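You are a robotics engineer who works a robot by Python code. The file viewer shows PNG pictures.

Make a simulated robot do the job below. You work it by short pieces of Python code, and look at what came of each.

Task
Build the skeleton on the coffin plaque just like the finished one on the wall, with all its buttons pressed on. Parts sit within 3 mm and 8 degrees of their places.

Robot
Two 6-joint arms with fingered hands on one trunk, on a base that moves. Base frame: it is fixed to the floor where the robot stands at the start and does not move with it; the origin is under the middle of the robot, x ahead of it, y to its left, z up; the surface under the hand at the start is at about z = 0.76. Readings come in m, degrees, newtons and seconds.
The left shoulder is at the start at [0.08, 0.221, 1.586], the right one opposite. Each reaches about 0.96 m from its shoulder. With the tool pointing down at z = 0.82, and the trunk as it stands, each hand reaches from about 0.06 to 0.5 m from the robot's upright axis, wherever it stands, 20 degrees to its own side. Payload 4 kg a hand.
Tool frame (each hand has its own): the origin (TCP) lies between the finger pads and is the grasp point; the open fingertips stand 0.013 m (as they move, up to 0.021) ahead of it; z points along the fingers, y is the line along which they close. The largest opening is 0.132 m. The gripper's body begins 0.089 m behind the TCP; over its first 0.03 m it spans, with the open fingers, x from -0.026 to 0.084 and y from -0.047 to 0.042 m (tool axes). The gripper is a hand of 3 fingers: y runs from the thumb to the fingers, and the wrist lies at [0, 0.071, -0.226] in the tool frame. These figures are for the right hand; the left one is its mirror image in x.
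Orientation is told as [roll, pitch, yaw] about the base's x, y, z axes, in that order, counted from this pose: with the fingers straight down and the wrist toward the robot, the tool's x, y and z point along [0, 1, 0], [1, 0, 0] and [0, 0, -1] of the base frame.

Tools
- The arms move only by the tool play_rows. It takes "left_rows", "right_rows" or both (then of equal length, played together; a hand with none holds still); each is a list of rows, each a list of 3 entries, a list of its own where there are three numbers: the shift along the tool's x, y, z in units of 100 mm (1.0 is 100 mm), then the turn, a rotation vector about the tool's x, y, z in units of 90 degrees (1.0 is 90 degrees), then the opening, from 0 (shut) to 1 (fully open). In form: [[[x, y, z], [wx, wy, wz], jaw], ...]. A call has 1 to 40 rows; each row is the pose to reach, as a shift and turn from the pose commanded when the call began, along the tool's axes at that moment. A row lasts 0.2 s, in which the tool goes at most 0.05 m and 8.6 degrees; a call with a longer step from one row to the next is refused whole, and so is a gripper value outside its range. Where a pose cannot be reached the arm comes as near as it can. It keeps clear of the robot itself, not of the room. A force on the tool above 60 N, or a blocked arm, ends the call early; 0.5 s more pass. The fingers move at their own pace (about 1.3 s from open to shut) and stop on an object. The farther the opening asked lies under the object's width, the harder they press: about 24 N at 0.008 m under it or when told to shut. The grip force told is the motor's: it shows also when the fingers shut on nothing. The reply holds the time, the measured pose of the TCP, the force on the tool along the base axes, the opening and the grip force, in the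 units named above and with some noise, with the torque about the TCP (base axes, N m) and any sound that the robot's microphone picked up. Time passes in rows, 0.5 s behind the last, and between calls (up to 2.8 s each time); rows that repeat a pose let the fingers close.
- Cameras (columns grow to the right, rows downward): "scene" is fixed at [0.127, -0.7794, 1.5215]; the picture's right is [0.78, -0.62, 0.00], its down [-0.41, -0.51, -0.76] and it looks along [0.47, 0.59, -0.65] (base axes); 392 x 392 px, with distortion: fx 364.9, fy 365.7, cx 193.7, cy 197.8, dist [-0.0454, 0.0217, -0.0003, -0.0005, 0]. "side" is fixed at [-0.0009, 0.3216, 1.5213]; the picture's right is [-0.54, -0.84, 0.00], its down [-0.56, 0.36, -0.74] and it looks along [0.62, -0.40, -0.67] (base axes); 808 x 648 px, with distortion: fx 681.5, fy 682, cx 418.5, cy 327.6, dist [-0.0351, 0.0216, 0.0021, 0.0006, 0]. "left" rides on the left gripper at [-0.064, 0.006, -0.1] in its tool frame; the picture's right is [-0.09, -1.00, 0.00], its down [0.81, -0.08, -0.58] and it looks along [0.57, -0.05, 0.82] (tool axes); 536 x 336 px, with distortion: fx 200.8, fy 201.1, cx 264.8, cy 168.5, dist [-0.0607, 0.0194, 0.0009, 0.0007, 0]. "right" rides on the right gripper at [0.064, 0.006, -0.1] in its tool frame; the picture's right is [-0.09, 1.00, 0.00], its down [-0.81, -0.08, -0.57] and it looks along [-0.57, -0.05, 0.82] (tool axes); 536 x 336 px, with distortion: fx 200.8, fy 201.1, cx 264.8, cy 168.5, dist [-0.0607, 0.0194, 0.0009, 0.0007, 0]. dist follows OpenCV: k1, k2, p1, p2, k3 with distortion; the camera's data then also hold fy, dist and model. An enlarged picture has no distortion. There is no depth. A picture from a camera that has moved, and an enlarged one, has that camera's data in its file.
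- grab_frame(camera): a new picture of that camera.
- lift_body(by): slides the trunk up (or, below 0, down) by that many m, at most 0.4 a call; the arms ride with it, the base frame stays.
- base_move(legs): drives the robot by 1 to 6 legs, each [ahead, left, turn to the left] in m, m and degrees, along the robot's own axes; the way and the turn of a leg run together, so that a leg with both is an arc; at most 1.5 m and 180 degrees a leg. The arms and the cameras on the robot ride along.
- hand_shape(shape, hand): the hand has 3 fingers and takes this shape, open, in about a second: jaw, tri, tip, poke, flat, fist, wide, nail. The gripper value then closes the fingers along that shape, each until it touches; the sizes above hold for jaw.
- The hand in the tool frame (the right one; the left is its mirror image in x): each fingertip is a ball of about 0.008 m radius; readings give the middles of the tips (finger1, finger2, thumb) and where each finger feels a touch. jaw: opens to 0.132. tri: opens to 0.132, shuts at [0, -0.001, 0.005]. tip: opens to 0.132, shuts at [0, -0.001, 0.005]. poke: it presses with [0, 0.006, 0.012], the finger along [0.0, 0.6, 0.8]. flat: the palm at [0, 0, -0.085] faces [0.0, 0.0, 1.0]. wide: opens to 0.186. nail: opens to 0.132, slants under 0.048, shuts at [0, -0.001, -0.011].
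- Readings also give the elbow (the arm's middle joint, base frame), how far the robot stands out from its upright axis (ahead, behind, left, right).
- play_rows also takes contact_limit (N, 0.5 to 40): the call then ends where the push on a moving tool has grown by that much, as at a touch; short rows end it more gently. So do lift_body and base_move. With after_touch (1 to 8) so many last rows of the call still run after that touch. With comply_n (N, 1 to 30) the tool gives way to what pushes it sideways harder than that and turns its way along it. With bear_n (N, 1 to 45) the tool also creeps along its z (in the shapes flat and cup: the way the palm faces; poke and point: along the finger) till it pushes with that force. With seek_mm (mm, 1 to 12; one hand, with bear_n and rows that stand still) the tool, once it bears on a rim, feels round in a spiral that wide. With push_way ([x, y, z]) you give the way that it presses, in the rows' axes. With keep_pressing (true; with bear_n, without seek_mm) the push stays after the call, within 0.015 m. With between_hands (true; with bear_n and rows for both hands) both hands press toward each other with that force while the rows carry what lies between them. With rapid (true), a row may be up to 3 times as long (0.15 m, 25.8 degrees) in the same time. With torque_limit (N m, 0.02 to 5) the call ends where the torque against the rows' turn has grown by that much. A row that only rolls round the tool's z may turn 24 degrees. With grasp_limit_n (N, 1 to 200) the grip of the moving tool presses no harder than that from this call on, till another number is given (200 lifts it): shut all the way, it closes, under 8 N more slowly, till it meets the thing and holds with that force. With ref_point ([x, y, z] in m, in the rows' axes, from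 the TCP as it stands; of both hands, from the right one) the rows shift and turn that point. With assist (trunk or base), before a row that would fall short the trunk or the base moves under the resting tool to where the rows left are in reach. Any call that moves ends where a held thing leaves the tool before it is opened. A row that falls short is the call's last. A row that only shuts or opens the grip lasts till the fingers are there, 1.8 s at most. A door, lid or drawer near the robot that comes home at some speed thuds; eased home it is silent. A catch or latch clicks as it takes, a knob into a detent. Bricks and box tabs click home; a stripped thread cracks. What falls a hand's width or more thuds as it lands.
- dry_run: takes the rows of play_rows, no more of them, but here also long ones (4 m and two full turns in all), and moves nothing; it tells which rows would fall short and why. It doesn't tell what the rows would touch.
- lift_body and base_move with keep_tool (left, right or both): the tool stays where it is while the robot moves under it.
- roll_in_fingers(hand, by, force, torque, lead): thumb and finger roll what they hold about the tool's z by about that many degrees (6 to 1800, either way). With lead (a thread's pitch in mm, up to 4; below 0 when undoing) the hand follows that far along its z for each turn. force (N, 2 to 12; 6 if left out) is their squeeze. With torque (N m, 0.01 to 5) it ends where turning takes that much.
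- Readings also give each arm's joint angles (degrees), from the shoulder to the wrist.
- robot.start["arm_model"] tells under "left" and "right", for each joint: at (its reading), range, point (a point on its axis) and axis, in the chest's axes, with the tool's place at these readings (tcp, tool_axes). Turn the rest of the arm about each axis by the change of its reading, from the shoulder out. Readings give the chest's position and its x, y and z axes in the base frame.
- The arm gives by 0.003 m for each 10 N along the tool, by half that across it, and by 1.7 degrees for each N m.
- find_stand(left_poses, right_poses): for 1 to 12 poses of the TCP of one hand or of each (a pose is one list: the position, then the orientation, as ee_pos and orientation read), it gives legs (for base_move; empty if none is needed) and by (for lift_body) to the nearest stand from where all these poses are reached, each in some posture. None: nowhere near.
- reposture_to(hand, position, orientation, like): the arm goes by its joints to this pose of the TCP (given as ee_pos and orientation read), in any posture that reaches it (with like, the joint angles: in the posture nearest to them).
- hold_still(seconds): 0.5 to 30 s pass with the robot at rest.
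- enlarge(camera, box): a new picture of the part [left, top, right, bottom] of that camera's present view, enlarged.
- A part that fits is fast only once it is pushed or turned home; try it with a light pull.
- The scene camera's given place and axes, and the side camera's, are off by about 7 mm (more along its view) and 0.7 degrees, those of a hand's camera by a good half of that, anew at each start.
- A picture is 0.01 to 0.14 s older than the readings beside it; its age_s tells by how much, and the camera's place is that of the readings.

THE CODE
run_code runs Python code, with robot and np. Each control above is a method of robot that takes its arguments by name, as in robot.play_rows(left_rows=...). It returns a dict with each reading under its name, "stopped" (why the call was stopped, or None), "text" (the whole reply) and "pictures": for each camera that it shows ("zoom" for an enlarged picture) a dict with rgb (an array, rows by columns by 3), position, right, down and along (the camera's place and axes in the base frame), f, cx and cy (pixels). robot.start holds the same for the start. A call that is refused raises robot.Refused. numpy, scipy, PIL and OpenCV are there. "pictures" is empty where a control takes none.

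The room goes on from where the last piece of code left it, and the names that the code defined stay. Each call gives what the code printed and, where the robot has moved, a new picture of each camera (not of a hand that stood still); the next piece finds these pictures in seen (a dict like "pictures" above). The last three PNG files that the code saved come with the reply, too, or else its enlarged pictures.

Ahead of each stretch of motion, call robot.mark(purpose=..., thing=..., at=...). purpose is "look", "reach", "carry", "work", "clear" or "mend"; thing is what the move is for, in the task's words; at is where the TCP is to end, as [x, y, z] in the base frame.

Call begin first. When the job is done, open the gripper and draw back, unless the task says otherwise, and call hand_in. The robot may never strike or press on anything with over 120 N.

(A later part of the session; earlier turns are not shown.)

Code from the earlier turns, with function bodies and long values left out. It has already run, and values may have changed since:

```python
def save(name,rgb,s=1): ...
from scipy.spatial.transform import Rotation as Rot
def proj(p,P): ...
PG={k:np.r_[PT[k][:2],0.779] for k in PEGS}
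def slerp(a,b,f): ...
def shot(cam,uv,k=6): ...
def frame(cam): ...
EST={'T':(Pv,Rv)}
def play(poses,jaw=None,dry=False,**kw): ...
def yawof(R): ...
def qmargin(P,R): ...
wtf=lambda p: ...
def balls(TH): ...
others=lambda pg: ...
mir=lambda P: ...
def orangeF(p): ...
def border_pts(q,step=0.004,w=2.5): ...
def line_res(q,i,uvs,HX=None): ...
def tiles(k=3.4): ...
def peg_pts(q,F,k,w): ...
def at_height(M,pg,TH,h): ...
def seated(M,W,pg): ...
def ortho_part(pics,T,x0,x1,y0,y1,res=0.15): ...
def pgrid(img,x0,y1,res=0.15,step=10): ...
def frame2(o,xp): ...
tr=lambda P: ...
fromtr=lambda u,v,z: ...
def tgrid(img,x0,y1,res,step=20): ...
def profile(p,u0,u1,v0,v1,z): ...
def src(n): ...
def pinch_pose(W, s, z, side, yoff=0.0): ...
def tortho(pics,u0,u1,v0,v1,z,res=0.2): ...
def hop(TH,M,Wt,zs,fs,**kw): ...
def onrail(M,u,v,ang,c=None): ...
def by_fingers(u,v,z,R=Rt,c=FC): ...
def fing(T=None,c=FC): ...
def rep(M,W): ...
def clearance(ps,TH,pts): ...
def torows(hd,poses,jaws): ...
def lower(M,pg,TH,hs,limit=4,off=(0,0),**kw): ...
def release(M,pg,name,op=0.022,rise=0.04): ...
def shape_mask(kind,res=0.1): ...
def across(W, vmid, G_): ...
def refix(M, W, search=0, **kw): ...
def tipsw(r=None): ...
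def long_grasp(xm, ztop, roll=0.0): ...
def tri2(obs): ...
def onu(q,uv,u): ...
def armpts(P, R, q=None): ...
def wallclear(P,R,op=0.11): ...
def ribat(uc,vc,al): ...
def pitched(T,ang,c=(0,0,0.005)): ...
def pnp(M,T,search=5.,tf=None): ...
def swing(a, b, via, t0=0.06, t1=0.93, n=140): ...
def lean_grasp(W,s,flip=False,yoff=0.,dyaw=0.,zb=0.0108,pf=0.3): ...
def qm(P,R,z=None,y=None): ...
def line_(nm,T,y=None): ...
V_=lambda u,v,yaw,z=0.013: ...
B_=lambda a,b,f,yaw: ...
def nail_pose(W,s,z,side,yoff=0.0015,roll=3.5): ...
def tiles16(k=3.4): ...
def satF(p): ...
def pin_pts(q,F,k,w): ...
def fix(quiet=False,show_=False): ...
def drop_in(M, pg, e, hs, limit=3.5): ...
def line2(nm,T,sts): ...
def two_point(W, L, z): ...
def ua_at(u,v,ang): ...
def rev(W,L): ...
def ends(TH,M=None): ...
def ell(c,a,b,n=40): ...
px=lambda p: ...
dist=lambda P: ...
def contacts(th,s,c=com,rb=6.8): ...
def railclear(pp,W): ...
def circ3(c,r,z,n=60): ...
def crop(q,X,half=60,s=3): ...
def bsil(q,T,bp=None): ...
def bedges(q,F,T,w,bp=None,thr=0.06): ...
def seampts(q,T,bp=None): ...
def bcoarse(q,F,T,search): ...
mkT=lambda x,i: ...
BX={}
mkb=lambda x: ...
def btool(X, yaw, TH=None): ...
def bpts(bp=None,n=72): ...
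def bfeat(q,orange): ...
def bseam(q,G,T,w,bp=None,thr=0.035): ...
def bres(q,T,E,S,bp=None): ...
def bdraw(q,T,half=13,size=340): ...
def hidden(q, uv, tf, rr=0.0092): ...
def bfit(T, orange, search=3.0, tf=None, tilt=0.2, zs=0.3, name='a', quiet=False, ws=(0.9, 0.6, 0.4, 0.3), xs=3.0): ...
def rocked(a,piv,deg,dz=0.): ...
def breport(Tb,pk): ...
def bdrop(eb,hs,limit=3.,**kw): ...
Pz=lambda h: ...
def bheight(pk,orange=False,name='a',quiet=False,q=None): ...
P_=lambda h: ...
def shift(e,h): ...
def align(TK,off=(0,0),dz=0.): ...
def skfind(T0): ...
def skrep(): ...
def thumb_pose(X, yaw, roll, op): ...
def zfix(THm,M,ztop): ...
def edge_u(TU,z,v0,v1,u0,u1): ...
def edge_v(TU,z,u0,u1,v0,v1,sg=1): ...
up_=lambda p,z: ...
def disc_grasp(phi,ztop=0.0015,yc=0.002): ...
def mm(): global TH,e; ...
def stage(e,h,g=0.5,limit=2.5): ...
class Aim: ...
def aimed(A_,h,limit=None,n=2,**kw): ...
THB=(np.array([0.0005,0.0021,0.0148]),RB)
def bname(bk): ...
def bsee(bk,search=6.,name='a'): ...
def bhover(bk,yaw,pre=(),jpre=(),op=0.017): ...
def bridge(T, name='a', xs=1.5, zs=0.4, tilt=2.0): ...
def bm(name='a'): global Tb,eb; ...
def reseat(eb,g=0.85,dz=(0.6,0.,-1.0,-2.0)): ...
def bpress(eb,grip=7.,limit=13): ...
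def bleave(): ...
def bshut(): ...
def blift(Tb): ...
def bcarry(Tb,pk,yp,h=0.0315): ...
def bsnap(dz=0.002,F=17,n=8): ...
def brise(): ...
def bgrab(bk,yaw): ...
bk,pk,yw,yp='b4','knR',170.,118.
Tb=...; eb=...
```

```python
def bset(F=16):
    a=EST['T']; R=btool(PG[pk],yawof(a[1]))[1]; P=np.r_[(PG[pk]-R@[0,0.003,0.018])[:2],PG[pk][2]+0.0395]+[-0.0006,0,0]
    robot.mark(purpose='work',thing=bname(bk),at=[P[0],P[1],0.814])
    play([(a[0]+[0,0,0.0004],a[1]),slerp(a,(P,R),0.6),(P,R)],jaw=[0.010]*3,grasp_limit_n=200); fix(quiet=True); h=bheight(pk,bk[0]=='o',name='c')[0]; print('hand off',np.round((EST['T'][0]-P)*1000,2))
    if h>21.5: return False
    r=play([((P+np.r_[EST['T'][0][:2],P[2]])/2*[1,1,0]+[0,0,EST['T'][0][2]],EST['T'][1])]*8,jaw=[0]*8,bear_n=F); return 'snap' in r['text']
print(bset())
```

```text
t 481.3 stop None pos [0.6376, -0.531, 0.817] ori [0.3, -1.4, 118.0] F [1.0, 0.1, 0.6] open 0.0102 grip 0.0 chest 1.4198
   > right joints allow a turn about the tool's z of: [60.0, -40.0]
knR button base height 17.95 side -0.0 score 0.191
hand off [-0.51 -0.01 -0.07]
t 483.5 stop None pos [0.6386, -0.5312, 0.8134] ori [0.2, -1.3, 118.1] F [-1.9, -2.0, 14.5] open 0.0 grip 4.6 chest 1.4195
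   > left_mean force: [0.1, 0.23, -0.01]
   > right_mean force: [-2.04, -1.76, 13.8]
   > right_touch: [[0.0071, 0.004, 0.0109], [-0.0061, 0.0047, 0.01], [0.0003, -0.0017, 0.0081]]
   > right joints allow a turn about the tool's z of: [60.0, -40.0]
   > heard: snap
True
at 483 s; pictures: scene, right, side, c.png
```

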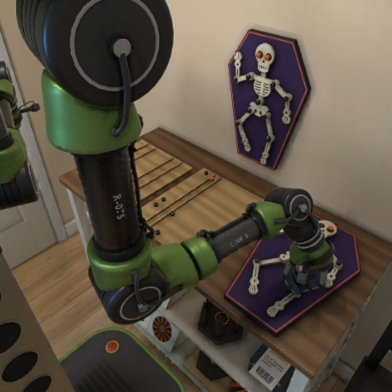

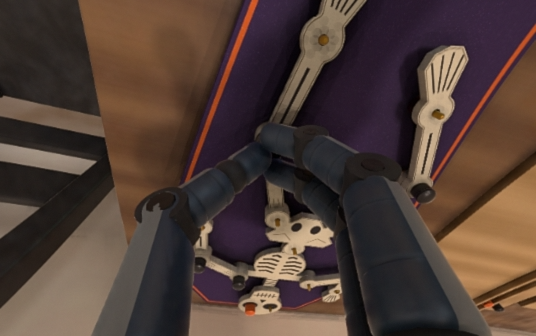

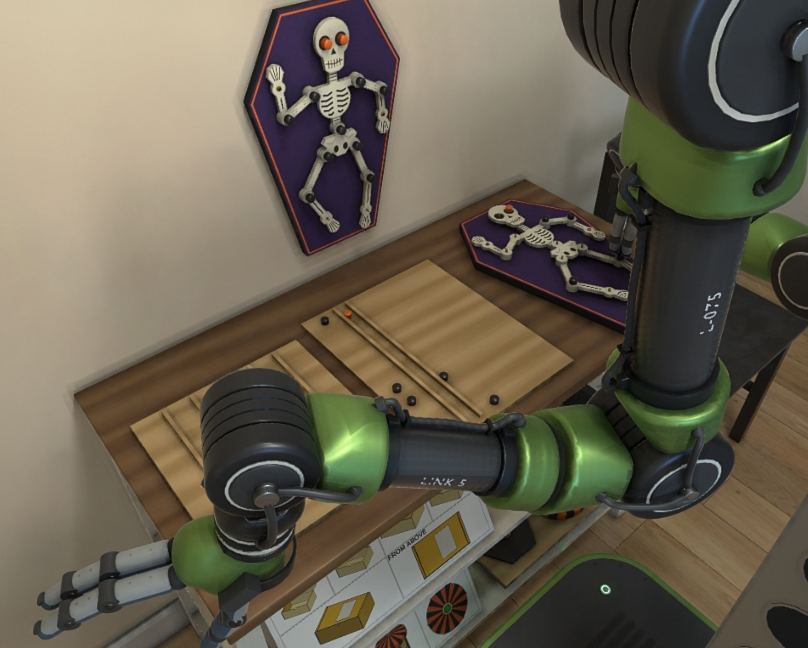

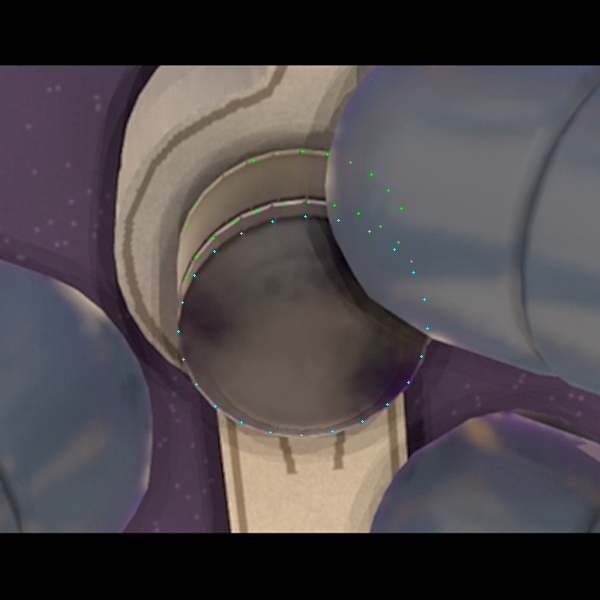

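```python
THB=(np.array([0.0,0.0014,0.0145]),Rot.from_rotvec([np.radians(0.6),0,0]).as_matrix()@THB[1])
print(np.degrees(THB[1][:2,2]))
if THB[1][1,2]<0.0227: THB=(THB[0],Rot.from_rotvec([np.radians(-1.2),0,0]).as_matrix()@THB[1])
print(np.degrees(THB[1][:2,2]))
brise()
bk,pk,yw,yp='b5','hipR',170.,128.
Tb=bhover(bk,yw)
```

```text
[0.     1.8997]
[0.     1.8997]
t 484.6 stop None pos [0.6383, -0.532, 0.8335] ori [0.3, -1.5, 118.1] F [0.7, 0.1, -0.5] open 0.017 grip 0.1 chest 1.4209
   > right joints allow a turn about the tool's z of: [60.0, -40.0]
fix: lines [1, 3] pegs ['anL', 'anR', 'elL', 'eyeL', 'hipL', 'hipR', 'shL', 'sp'] parts ['faL', 'faR', 'pel', 'shL', 'shR', 'sk', 'thR', 'uaR'] med 0.17 sd [0.07 0.07 0.07] pose [ 0.6363 -0.5314  0.8344] [  0.19  -1.42 117.7 ] vs est [ 0.02 -0.14  0.56]
reading-true [ 2.  -0.6 -0.9]
knR button base height 18.2 side -0.2 score 0.192
rows 13 margin 29.5 end 33.2 max tilt 1.9 | every row is in reach
t 487.7 stop None pos [0.5028, -0.1401, 0.8017] ori [0.1, -1.9, 170.3] F [-0.4, -0.1, -0.9] open 0.017 grip 0.1 chest 1.4197
   > right joints allow a turn about the tool's z of: [50.0, -50.0]
button: score 0 edge 72 seam 59 inl 0.98 base [-0.05  0.17 34.22] axis [-0.   1.9] sd [0.03 0.14 0.32 0.17 0.19]
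hand is off by [-0.57  0.05  2.75]
at 488 s; pictures: scene, right, side, c.png, a.png
```

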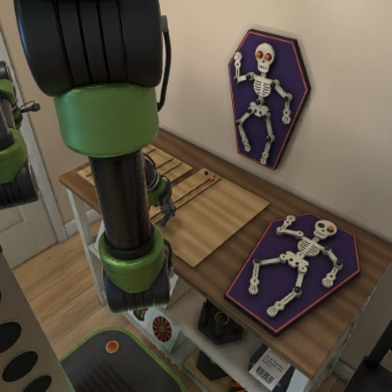

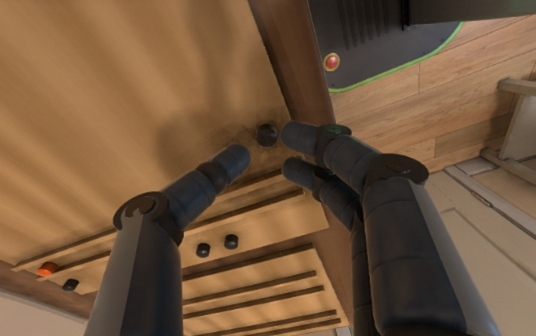

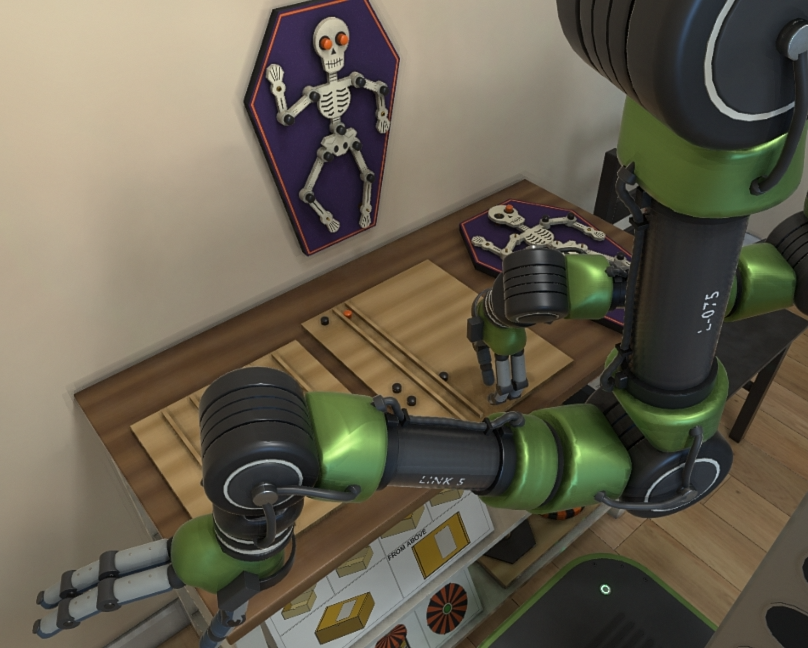

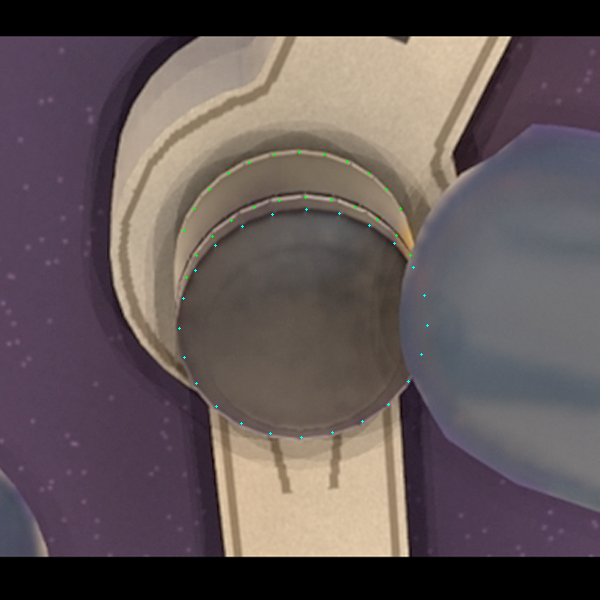

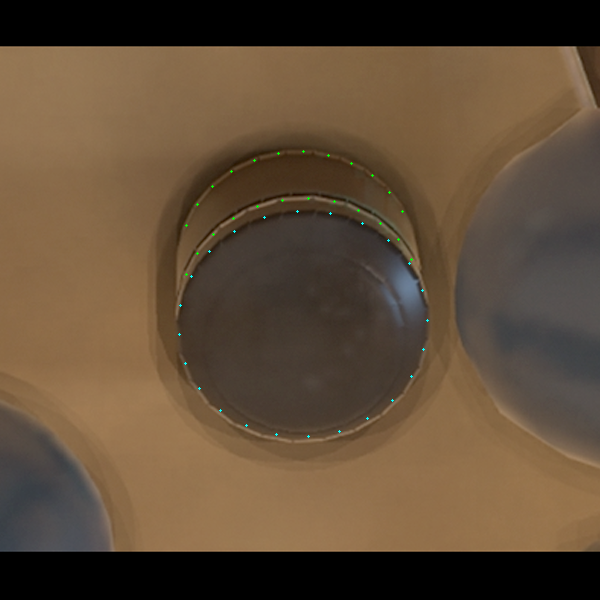

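```python
THB=(np.array([-0.0004,0.0014,0.0148]),THB[1])
Tb=bgrab(bk,yw)
if Tb is not None:
    Tb,ok=blift(Tb); print(ok)
    if ok: Tb,eb=bcarry(Tb,pk,yp,h=0.030)
```

```text
t 489.4 stop stopped in row 5 (right hand): the force on the tool changed by as much as was asked; the commanded pose now lies on the row's line, as far along as the tool got pos [0.504, -0.1407, 0.7839] ori [0.1, -1.8, 170.3] F [-0.6, 0.3, 0.8] open 0.0144 grip 0.1 chest 1.4197
   > right_touch: [-, -, [-0.001, -0.0178, 0.0138]]
   > right joints allow a turn about the tool's z of: [60.0, -50.0]
   > stopped in row 5 (right hand): the force on the tool changed by as much as was asked; the commanded pose now lies on the row's line, as far along as the tool got
t 490.6 stop None pos [0.5041, -0.141, 0.7839] ori [0.1, -1.9, 170.3] F [-0.3, -0.6, 1.3] open 0.005 grip 1.3 chest 1.4197
   > left_mean force: [-0.36, 0.26, 0.27]
   > right_mean force: [0.49, 0.07, 2.0]
   > right_touch: [[0.0063, 0.0077, 0.0064], [-0.0049, 0.0062, 0.0073], [0.0001, -0.0086, 0.0099]]
   > right joints allow a turn about the tool's z of: [60.0, -50.0]
button: score 0 edge 28 seam 31 inl 1.0 base [-0.44  1.78 15.45] axis [-0.   1.8] sd [0.25 0.05 0.47 1.04 0.57]
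balls in part [[11.9, -8.6, 11.2], [-11.8, -7.3, 9.0], [0.4, 13.5, 10.6]]
t 491.4 stop None pos [0.5048, -0.1399, 0.7912] ori [0.1, -1.9, 170.3] F [0.4, 0.5, -0.1] open 0.005 grip 1.3 chest 1.4197
   > right_touch: [[0.0055, 0.0073, 0.0064], [-0.0053, 0.0061, 0.0057], [-0.0005, -0.004, 0.0059]]
   > right joints allow a turn about the tool's z of: [50.0, -50.0]
button: score 0 edge 30 seam 30 inl 0.97 base [-0.21  2.26 14.82] axis [0.7 1.8] sd [0.26 0.05 0.48 1.2  0.65]
balls in part [[11.6, -8.1, 10.7], [-11.9, -6.4, 10.2], [0.1, 14.0, 10.0]]
True
rows 15 margin 29.3 end 41.9 max tilt 2.0 | every row is in reach
t 494.9 stop None pos [0.7043, -0.4988, 0.8206] ori [0.5, -2.0, 127.9] F [0.0, -0.9, -0.2] open 0.0049 grip 1.5 chest 1.4187
   > right_touch: [[0.0052, 0.0076, 0.0081], [-0.0057, 0.0054, 0.0061], [-0.0007, -0.0039, 0.0059]]
   > right joints allow a turn about the tool's z of: [70.0, -30.0]
fix: lines [0, 1, 3] pegs ['eyeL', 'shL', 'sp'] parts ['faL', 'faR', 'pel', 'shL', 'shR', 'sk', 'thL', 'thR', 'uaL', 'uaR'] med 0.18 sd [0.06 0.07 0.05] pose [ 0.7013 -0.4986  0.8214] [  0.31  -1.96 127.72] vs est [ 0.78 -2.69 -1.27]
ridge fit n 19 inl 1.0 base [-0.27  2.23 14.81] axis [0.2 2.3] change [-0.11 -0.01  0.01  0.45 -0.5 ]
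button base vs pin [ 0.92 -2.6  28.75] tilt [-0.1  0.4]
at 495 s; pictures: scene, right, side, b.png, a.png
```

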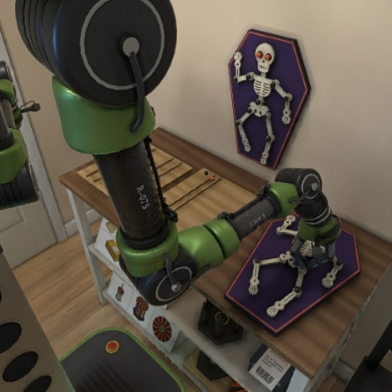

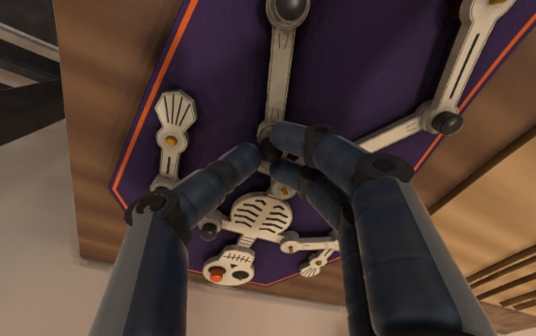

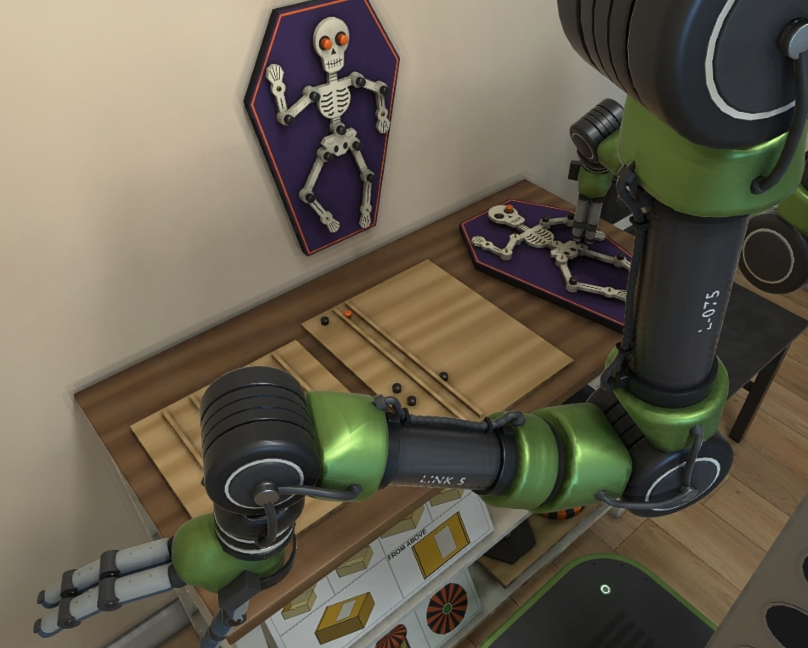

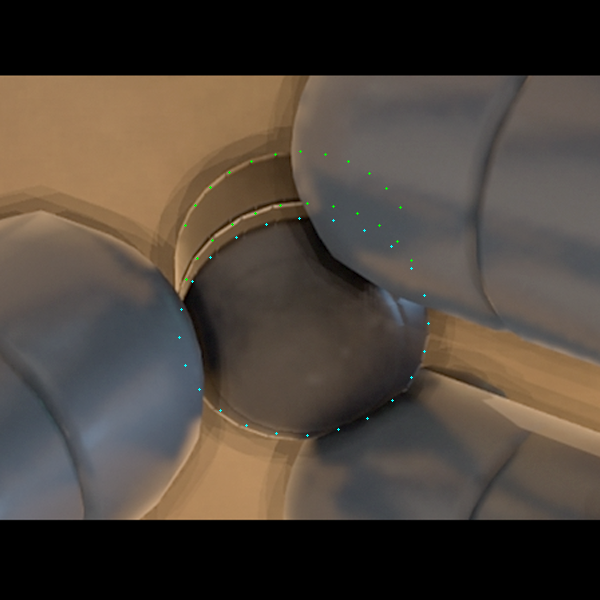

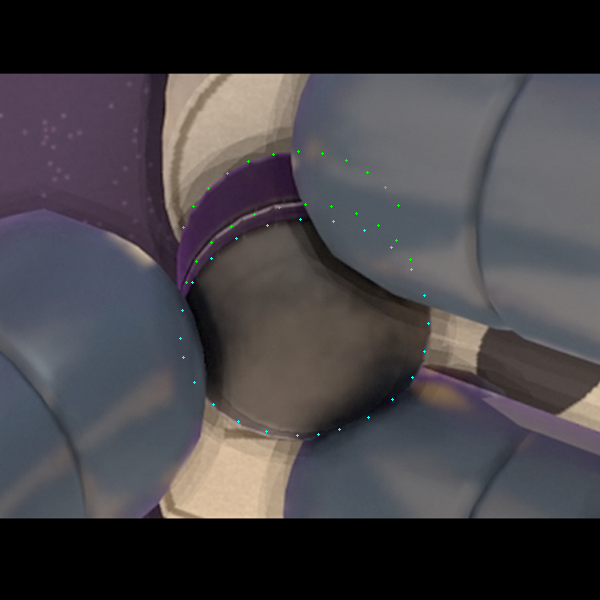

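```python
stage(eb,25.2,g=0.6); bm()
```

```text
t 496.0 stop None pos [0.7024, -0.4931, 0.8188] ori [0.6, -2.0, 127.9] F [-0.7, 0.2, -0.9] open 0.0049 grip 1.6 chest 1.4187
   > right_touch: [[0.0063, 0.0066, 0.0064], [-0.0065, 0.0064, 0.0061], [-0.0006, -0.0038, 0.0063]]
   > right joints allow a turn about the tool's z of: [70.0, -30.0]
ridge fit n 30 inl 1.0 base [-0.43  2.32 14.81] axis [1.1 1.6] change [-0.06 -0.02  0.   -0.67  0.96]
button base vs pin [-0.8   2.03 25.18] tilt [-0.5 -0.7]
at 496 s; pictures: scene, right, side, a.png
```

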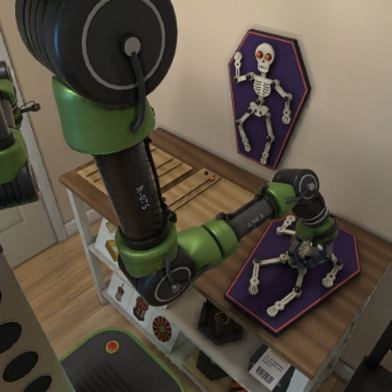

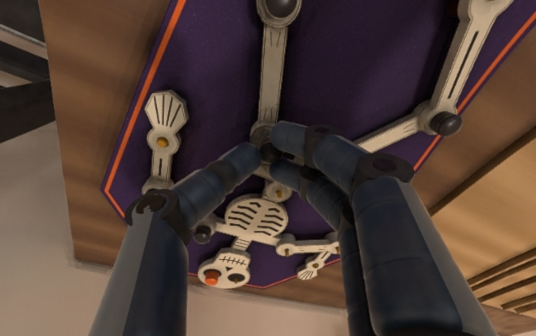

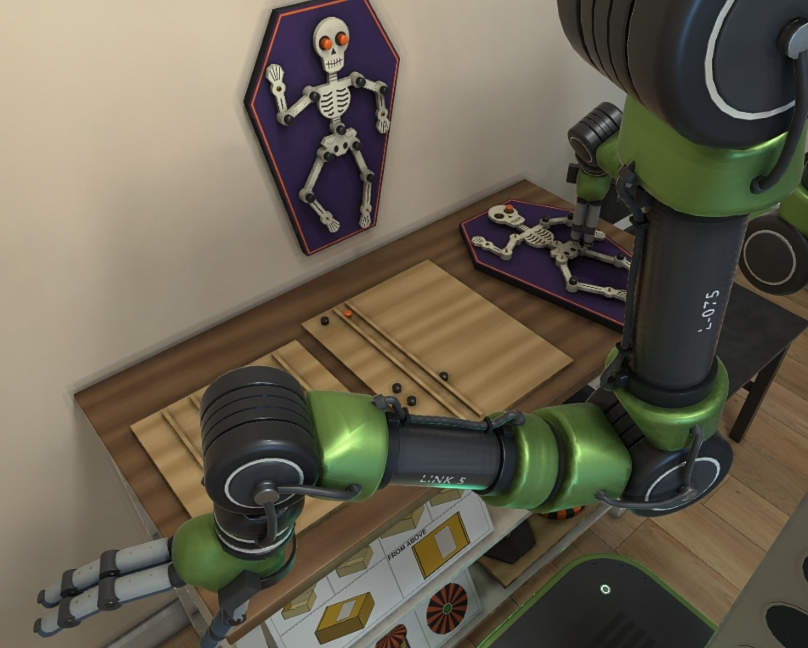

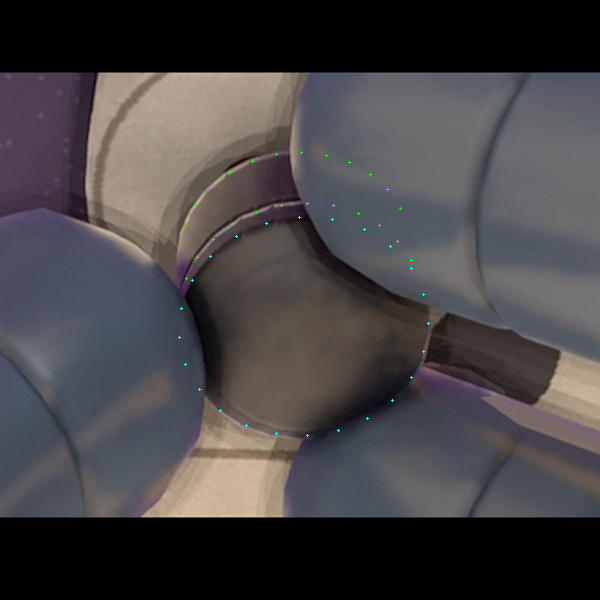

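```python
a=EST['T']; d=np.r_[-0.9*eb[:2],0]/1000
play([(a[0]+d+[0,0,z/1000],a[1]) for z in (-0.2,-1.6,-4.4)],contact_limit=2.5); bm()
```

```text
t 497.0 stop None pos [0.7026, -0.4965, 0.8137] ori [0.6, -2.0, 127.9] F [0.3, -0.6, 0.4] open 0.0049 grip 1.0 chest 1.4187
   > right_touch: [[0.0061, 0.0069, 0.0077], [-0.0068, 0.0057, 0.0067], [-0.001, -0.004, 0.0054]]
   > right joints allow a turn about the tool's z of: [70.0, -30.0]
ridge fit n 30 inl 1.0 base [-1.11  2.23 14.86] axis [5.6 3.1] change [-0.21 -0.06 -0.09  1.47  4.49]
button base vs pin [-0.28 -0.31 20.94] tilt [-4.9 -2.3]
at 497 s; pictures: scene, right, side, a.png
```

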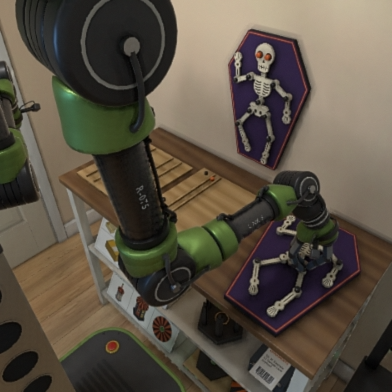

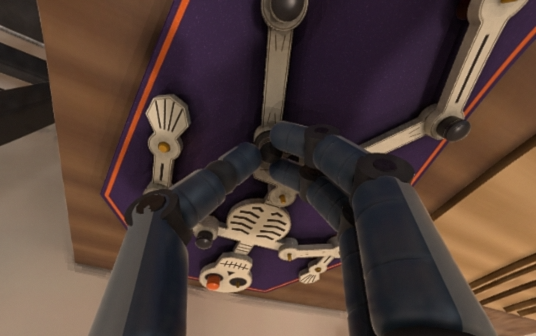

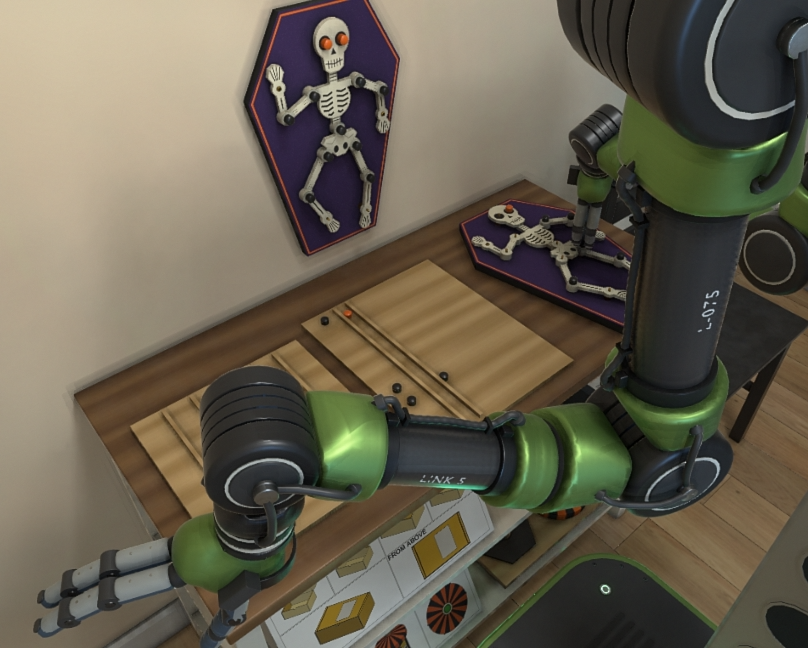

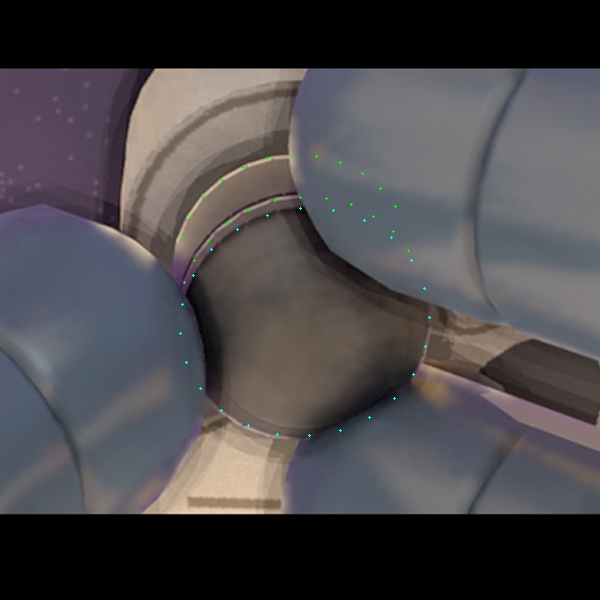

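```python
sn=bset(); print(sn)
```

```text
t 498.5 stop None pos [0.7028, -0.495, 0.8153] ori [0.5, -2.0, 127.9] F [-0.5, 0.5, 0.2] open 0.0095 grip 0.1 chest 1.4187
   > right joints allow a turn about the tool's z of: [70.0, -30.0]
hipR button base height 17.55 side -0.0 score 0.197
hand off [ 0.21  0.69 -0.91]
t 500.4 stop None pos [0.7032, -0.4972, 0.8143] ori [0.5, -1.8, 127.8] F [-2.1, -0.5, 16.4] open 0.0 grip 4.8 chest 1.4196
   > left_mean force: [0.0, -0.23, 0.07]
   > right_mean force: [-1.79, -0.88, 14.12]
   > right_touch: [[0.0068, 0.0038, 0.012], [-0.0059, 0.0039, 0.0089], [-0.0008, -0.0018, 0.0084]]
   > right joints allow a turn about the tool's z of: [70.0, -30.0]
   > heard: snap
True
at 500 s; pictures: scene, right, side, c.png
```

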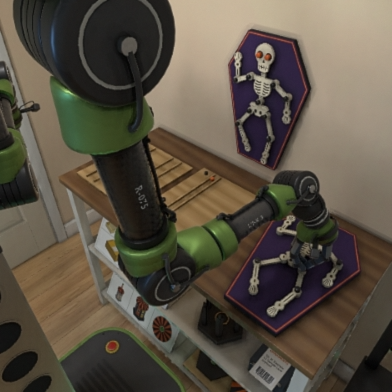

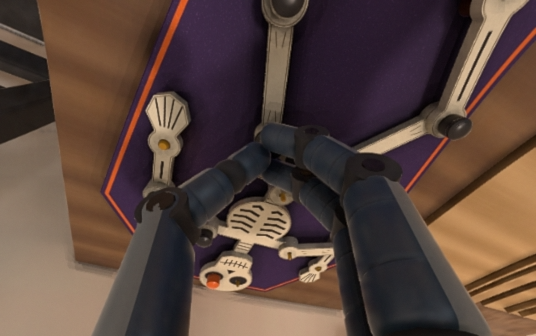

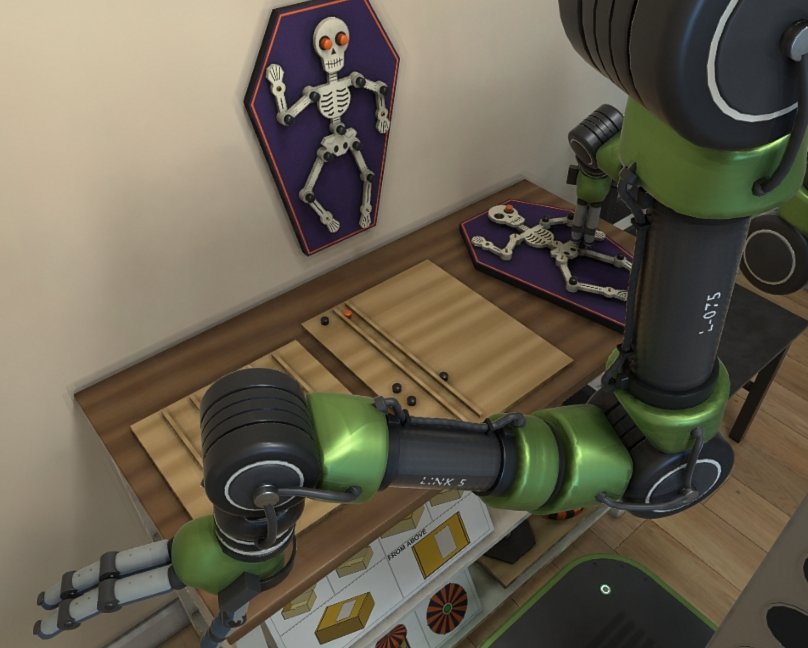

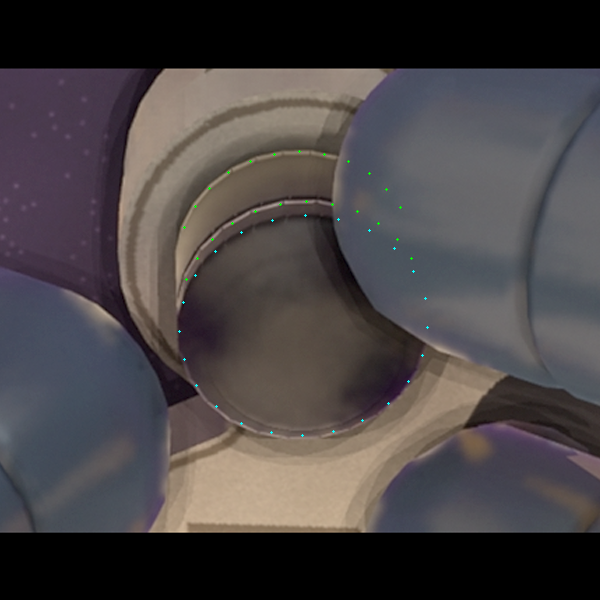

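```python
brise()
for k,ys in (('b7',(135,143,150,160,170,180)),('b6',(143,150,160,170,180,190)),('b3',(150,170,190,210))):
    print(k,tr(BX[k]),[(y,float(round(qmargin(*btool(BX[k],y)),1))) for y in ys])
```

```text
t 501.6 stop None pos [0.7051, -0.4964, 0.8347] ori [0.5, -1.9, 127.9] F [0.2, 0.0, 0.2] open 0.0169 grip 0.0 chest 1.4195
   > right joints allow a turn about the tool's z of: [70.0, -30.0]
fix: lines [0, 1, 3] pegs ['elL', 'eyeL', 'shL', 'sp'] parts ['faL', 'faR', 'pel', 'shL', 'shR', 'sk', 'thL', 'thR', 'uaL', 'uaR'] med 0.17 sd [0.06 0.07 0.04] pose [ 0.7011 -0.4959  0.8346] [  0.33  -1.9  127.68] vs est [-1.85  1.32 -1.37]
reading-true [ 4.  -0.5  0.1]
hipR button base height 18.25 side -0.0 score 0.263
b7 [ 554.1654 -111.4527] [(135, 19.4), (143, 23.5), (150, 27.3), (160, 32.9), (170, 38.7), (180, 44.4)]
b6 [ 586.7 -111.5] [(143, 26.8), (150, 30.5), (160, 36.0), (170, 41.7), (180, 47.3), (190, 47.3)]
b3 [ 560.0806 -180.2453] [(150, 28.6), (170, 40.5), (190, 42.1), (210, 17.5)]
at 502 s; pictures: scene, right, side, c.png
```

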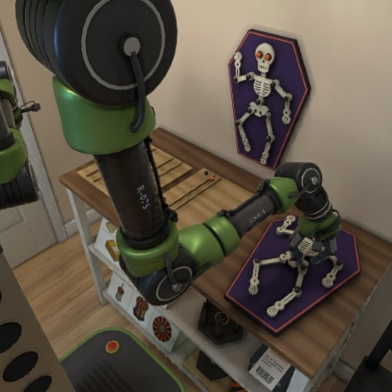

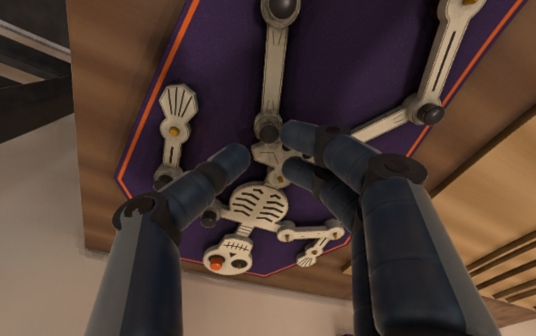

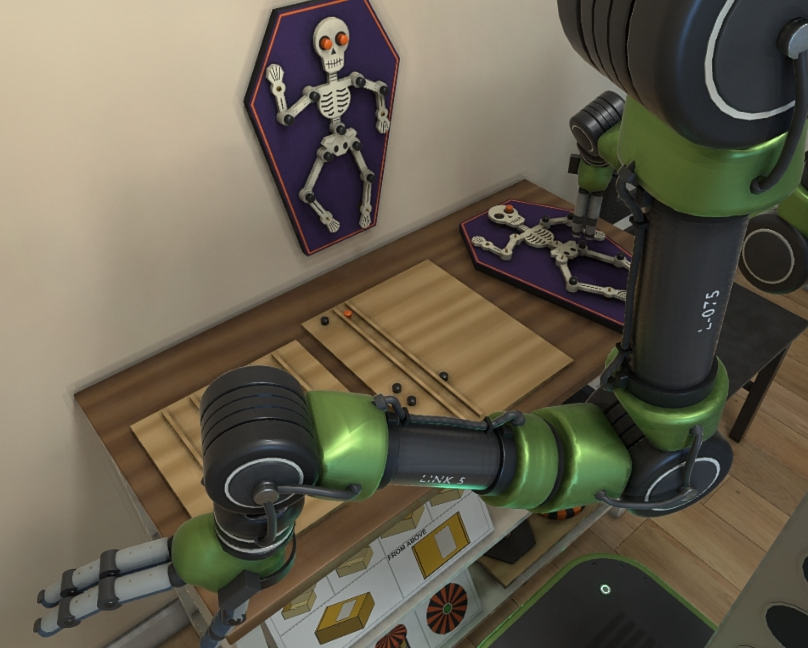

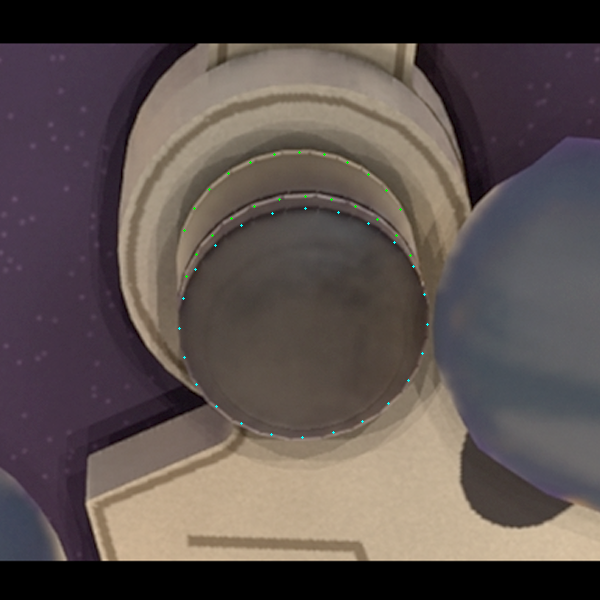

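```python
bk,pk,yw,yp='b7','hipL',146.,135.
Tb=bhover(bk,yw)
```

```text
rows 15 margin 18.8 end 22.7 max tilt 1.9 | every row is in reach
t 505.1 stop None pos [0.5667, -0.0373, 0.8027] ori [-0.1, -1.7, 146.6] F [-0.1, -0.3, -0.2] open 0.0169 grip 0.1 chest 1.4207
   > right joints allow a turn about the tool's z of: [50.0, -80.0]
button: score 0 edge 72 seam 60 inl 0.96 base [-1.47 -2.04 33.7 ] axis [-0.1  1.9] sd [0.09 0.13 0.35 0.18 0.18]
hand is off by [-2.92  0.69  2.  ]
at 505 s; pictures: scene, right, side, a.png
```

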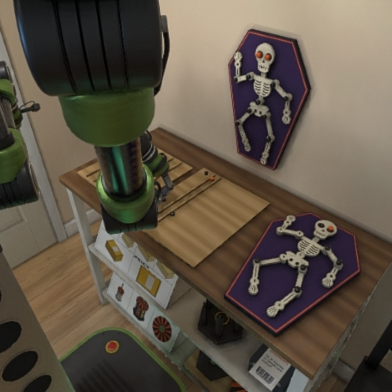

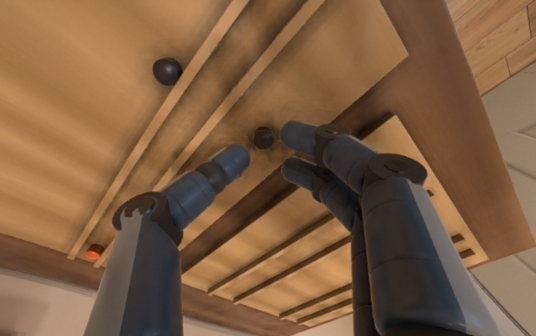

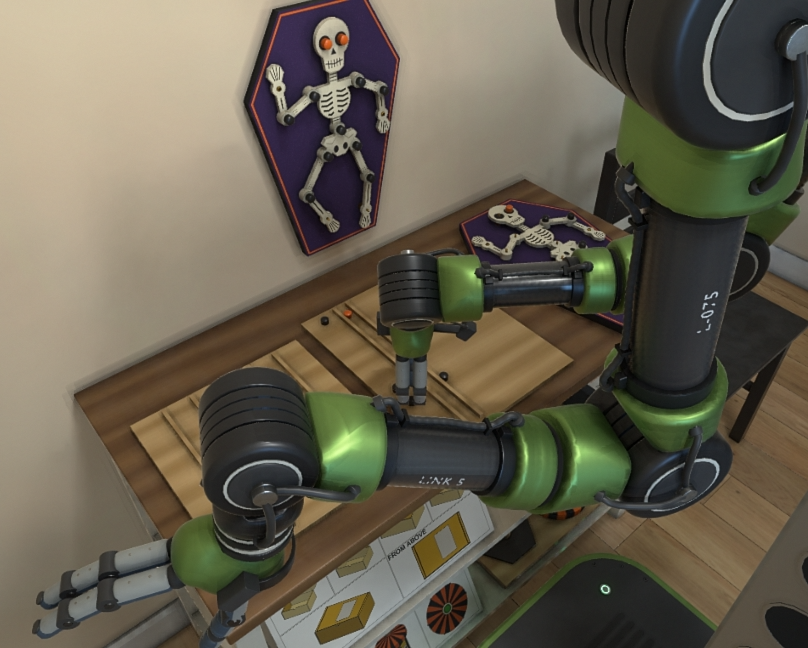

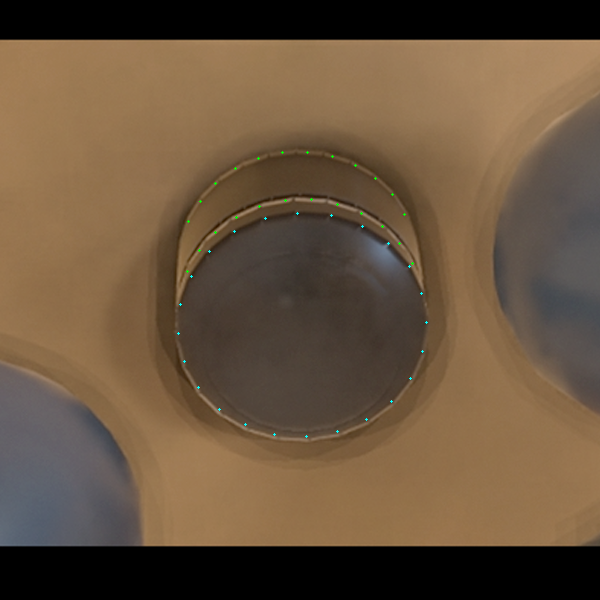

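```python
fq=wtf(frame('right')); qb3=wtf(shot('right',proj(fq,BX['b3']+[0,0,0.005])[0],k=4)); save('c',qb3['rgb'])
EST['T']=(EST['T'][0]+[0.0006,-0.0001,0],EST['T'][1])
Tb=bgrab(bk,yw)
if Tb is not None:
    Tb,ok=blift(Tb); print(ok)
    if ok: Tb,eb=bcarry(Tb,pk,yp,h=0.0305)
```

```text
t 506.9 stop stopped in row 6 (right hand): the force on the tool changed by as much as was asked; the commanded pose now lies on the row's line, as far along as the tool got pos [0.569, -0.0387, 0.7843] ori [-0.1, -1.7, 146.5] F [-0.2, 0.3, 2.3] open 0.0137 grip 0.1 chest 1.4207
   > right_touch: [-, -, [0.0007, -0.0168, 0.0138]]
   > right joints allow a turn about the tool's z of: [70.0, -80.0]
   > stopped in row 6 (right hand): the force on the tool changed by as much as was asked; the commanded pose now lies on the row's line, as far along as the tool got
t 508.0 stop None pos [0.569, -0.0392, 0.7833] ori [-0.1, -1.7, 146.5] F [0.2, -1.3, 1.9] open 0.004 grip 1.2 chest 1.4207
   > left_mean force: [-0.12, 0.1, -0.41]
   > right_mean force: [0.36, -0.12, 3.14]
   > right_touch: [[0.0055, 0.0069, 0.0064], [-0.0066, 0.0069, 0.0057], [0.0007, -0.0089, 0.0103]]
   > right joints allow a turn about the tool's z of: [70.0, -80.0]
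button: score 0 edge 30 seam 25 inl 0.93 base [-0.75  1.49 15.08] axis [-0.3 -0.8] sd [0.33 0.08 0.6  1.21 0.66]
balls in part [[12.7, -8.0, 10.2], [-10.7, -7.7, 10.6], [0.3, 13.6, 11.4]]
t 508.9 stop None pos [0.5667, -0.0383, 0.7917] ori [-0.1, -1.8, 146.4] F [0.6, -0.3, 0.4] open 0.0042 grip 2.0 chest 1.4207
   > right_touch: [[0.0065, 0.0059, 0.0065], [-0.0057, 0.0057, 0.0048], [-0.0007, -0.0044, 0.0057]]
   > right joints allow a turn about the tool's z of: [60.0, -80.0]
button: score 0 edge 28 seam 24 inl 0.98 base [-0.62  1.84 14.26] axis [ 1.  -1.5] sd [0.32 0.09 0.61 1.63 0.81]
balls in part [[12.4, -7.7, 9.6], [-11.0, -7.4, 9.5], [-0.1, 13.9, 10.7]]
True
rows 16 margin 19.4 end 42.7 max tilt 1.8 | every row is in reach
t 512.5 stop None pos [0.694, -0.4396, 0.8221] ori [1.2, 1.4, 134.8] F [0.5, -0.6, -0.6] open 0.0039 grip 1.7 chest 1.4202
   > right_touch: [[0.0063, 0.0054, 0.0052], [-0.0056, 0.0062, 0.0057], [-0.0005, -0.0044, 0.0056]]
   > right joints allow a turn about the tool's z of: [70.0, -40.0]
fix: lines [0, 1, 3] pegs ['elL', 'shL', 'sp'] parts ['faL', 'faR', 'pel', 'shL', 'thL', 'thR', 'uaL', 'uaR'] med 0.22 sd [0.05 0.05 0.03] pose [ 0.6913 -0.439   0.822 ] [  1.17   1.39 134.53] vs est [-0.81  0.53 -0.81]
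ridge fit n 22 inl 1.0 base [-0.68  1.86 14.26] axis [ 1.  -1.7] change [-0.06  0.    0.   -0.15  0.06]
button base vs pin [-0.83  0.59 29.7 ] tilt [ 0.3 -0.1]
at 513 s; pictures: scene, right, side, c.png, b.png, a.png
```

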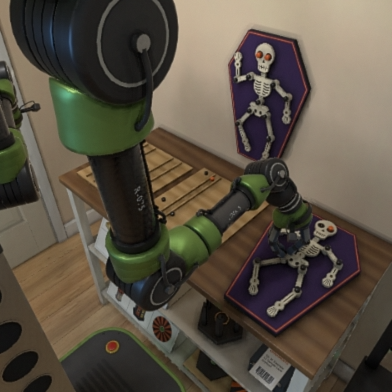

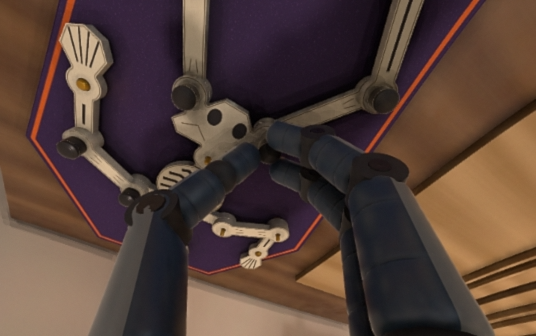

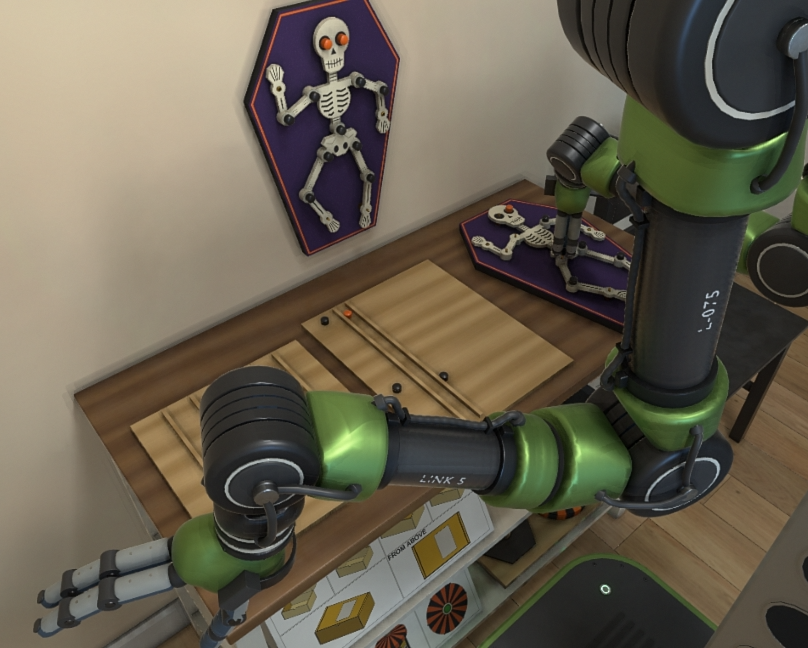

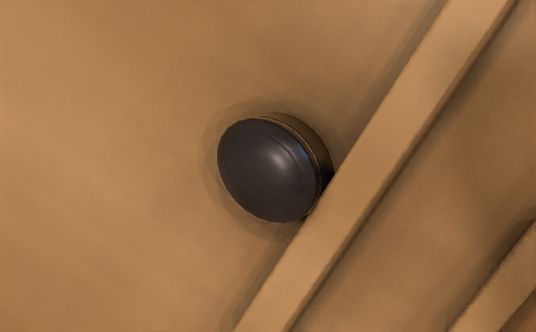

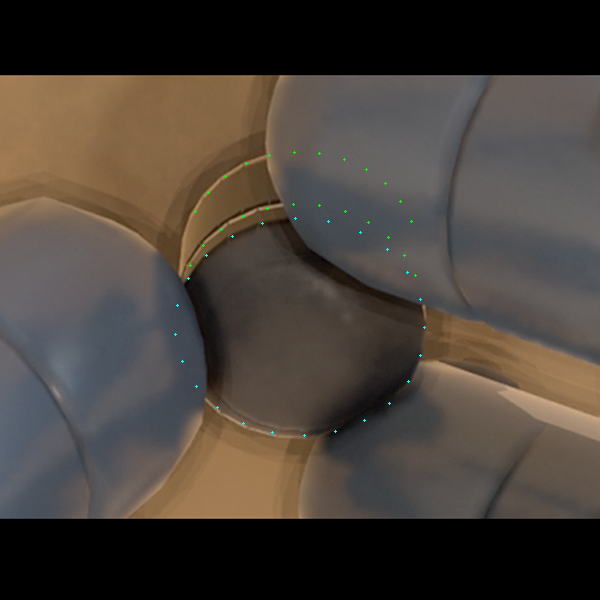

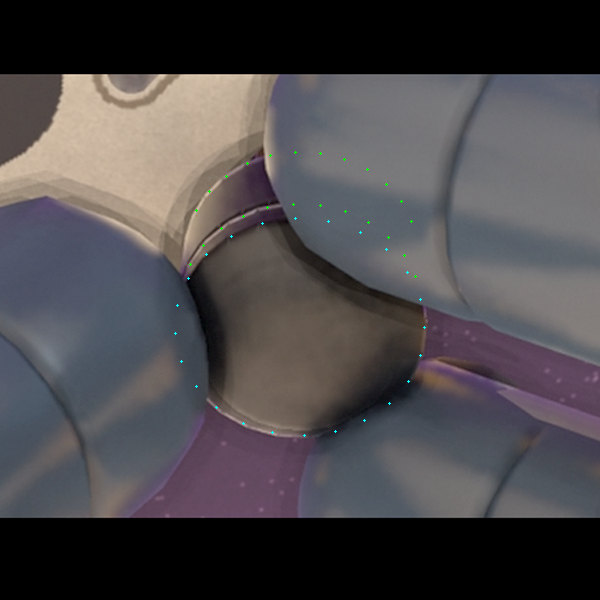

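```python
stage(eb,20.8,g=0.7); bm()
```

```text
t 513.7 stop None pos [0.6939, -0.44, 0.8147] ori [1.0, 1.5, 134.7] F [0.4, -0.4, -0.1] open 0.0039 grip 1.4 chest 1.4202
   > right_touch: [[0.0063, 0.0057, 0.0062], [-0.0056, 0.0055, 0.0065], [-0.0006, -0.0054, 0.0056]]
   > right joints allow a turn about the tool's z of: [70.0, -40.0]
ridge fit n 23 inl 1.0 base [-0.72  1.87 14.25] axis [ 1.2 -1.9] change [-0.02  0.01  0.01 -0.23  0.19]
button base vs pin [ 0.03 -0.38 21.94] tilt [ 0.1 -0.6]
at 514 s; pictures: scene, right, side, a.png
```

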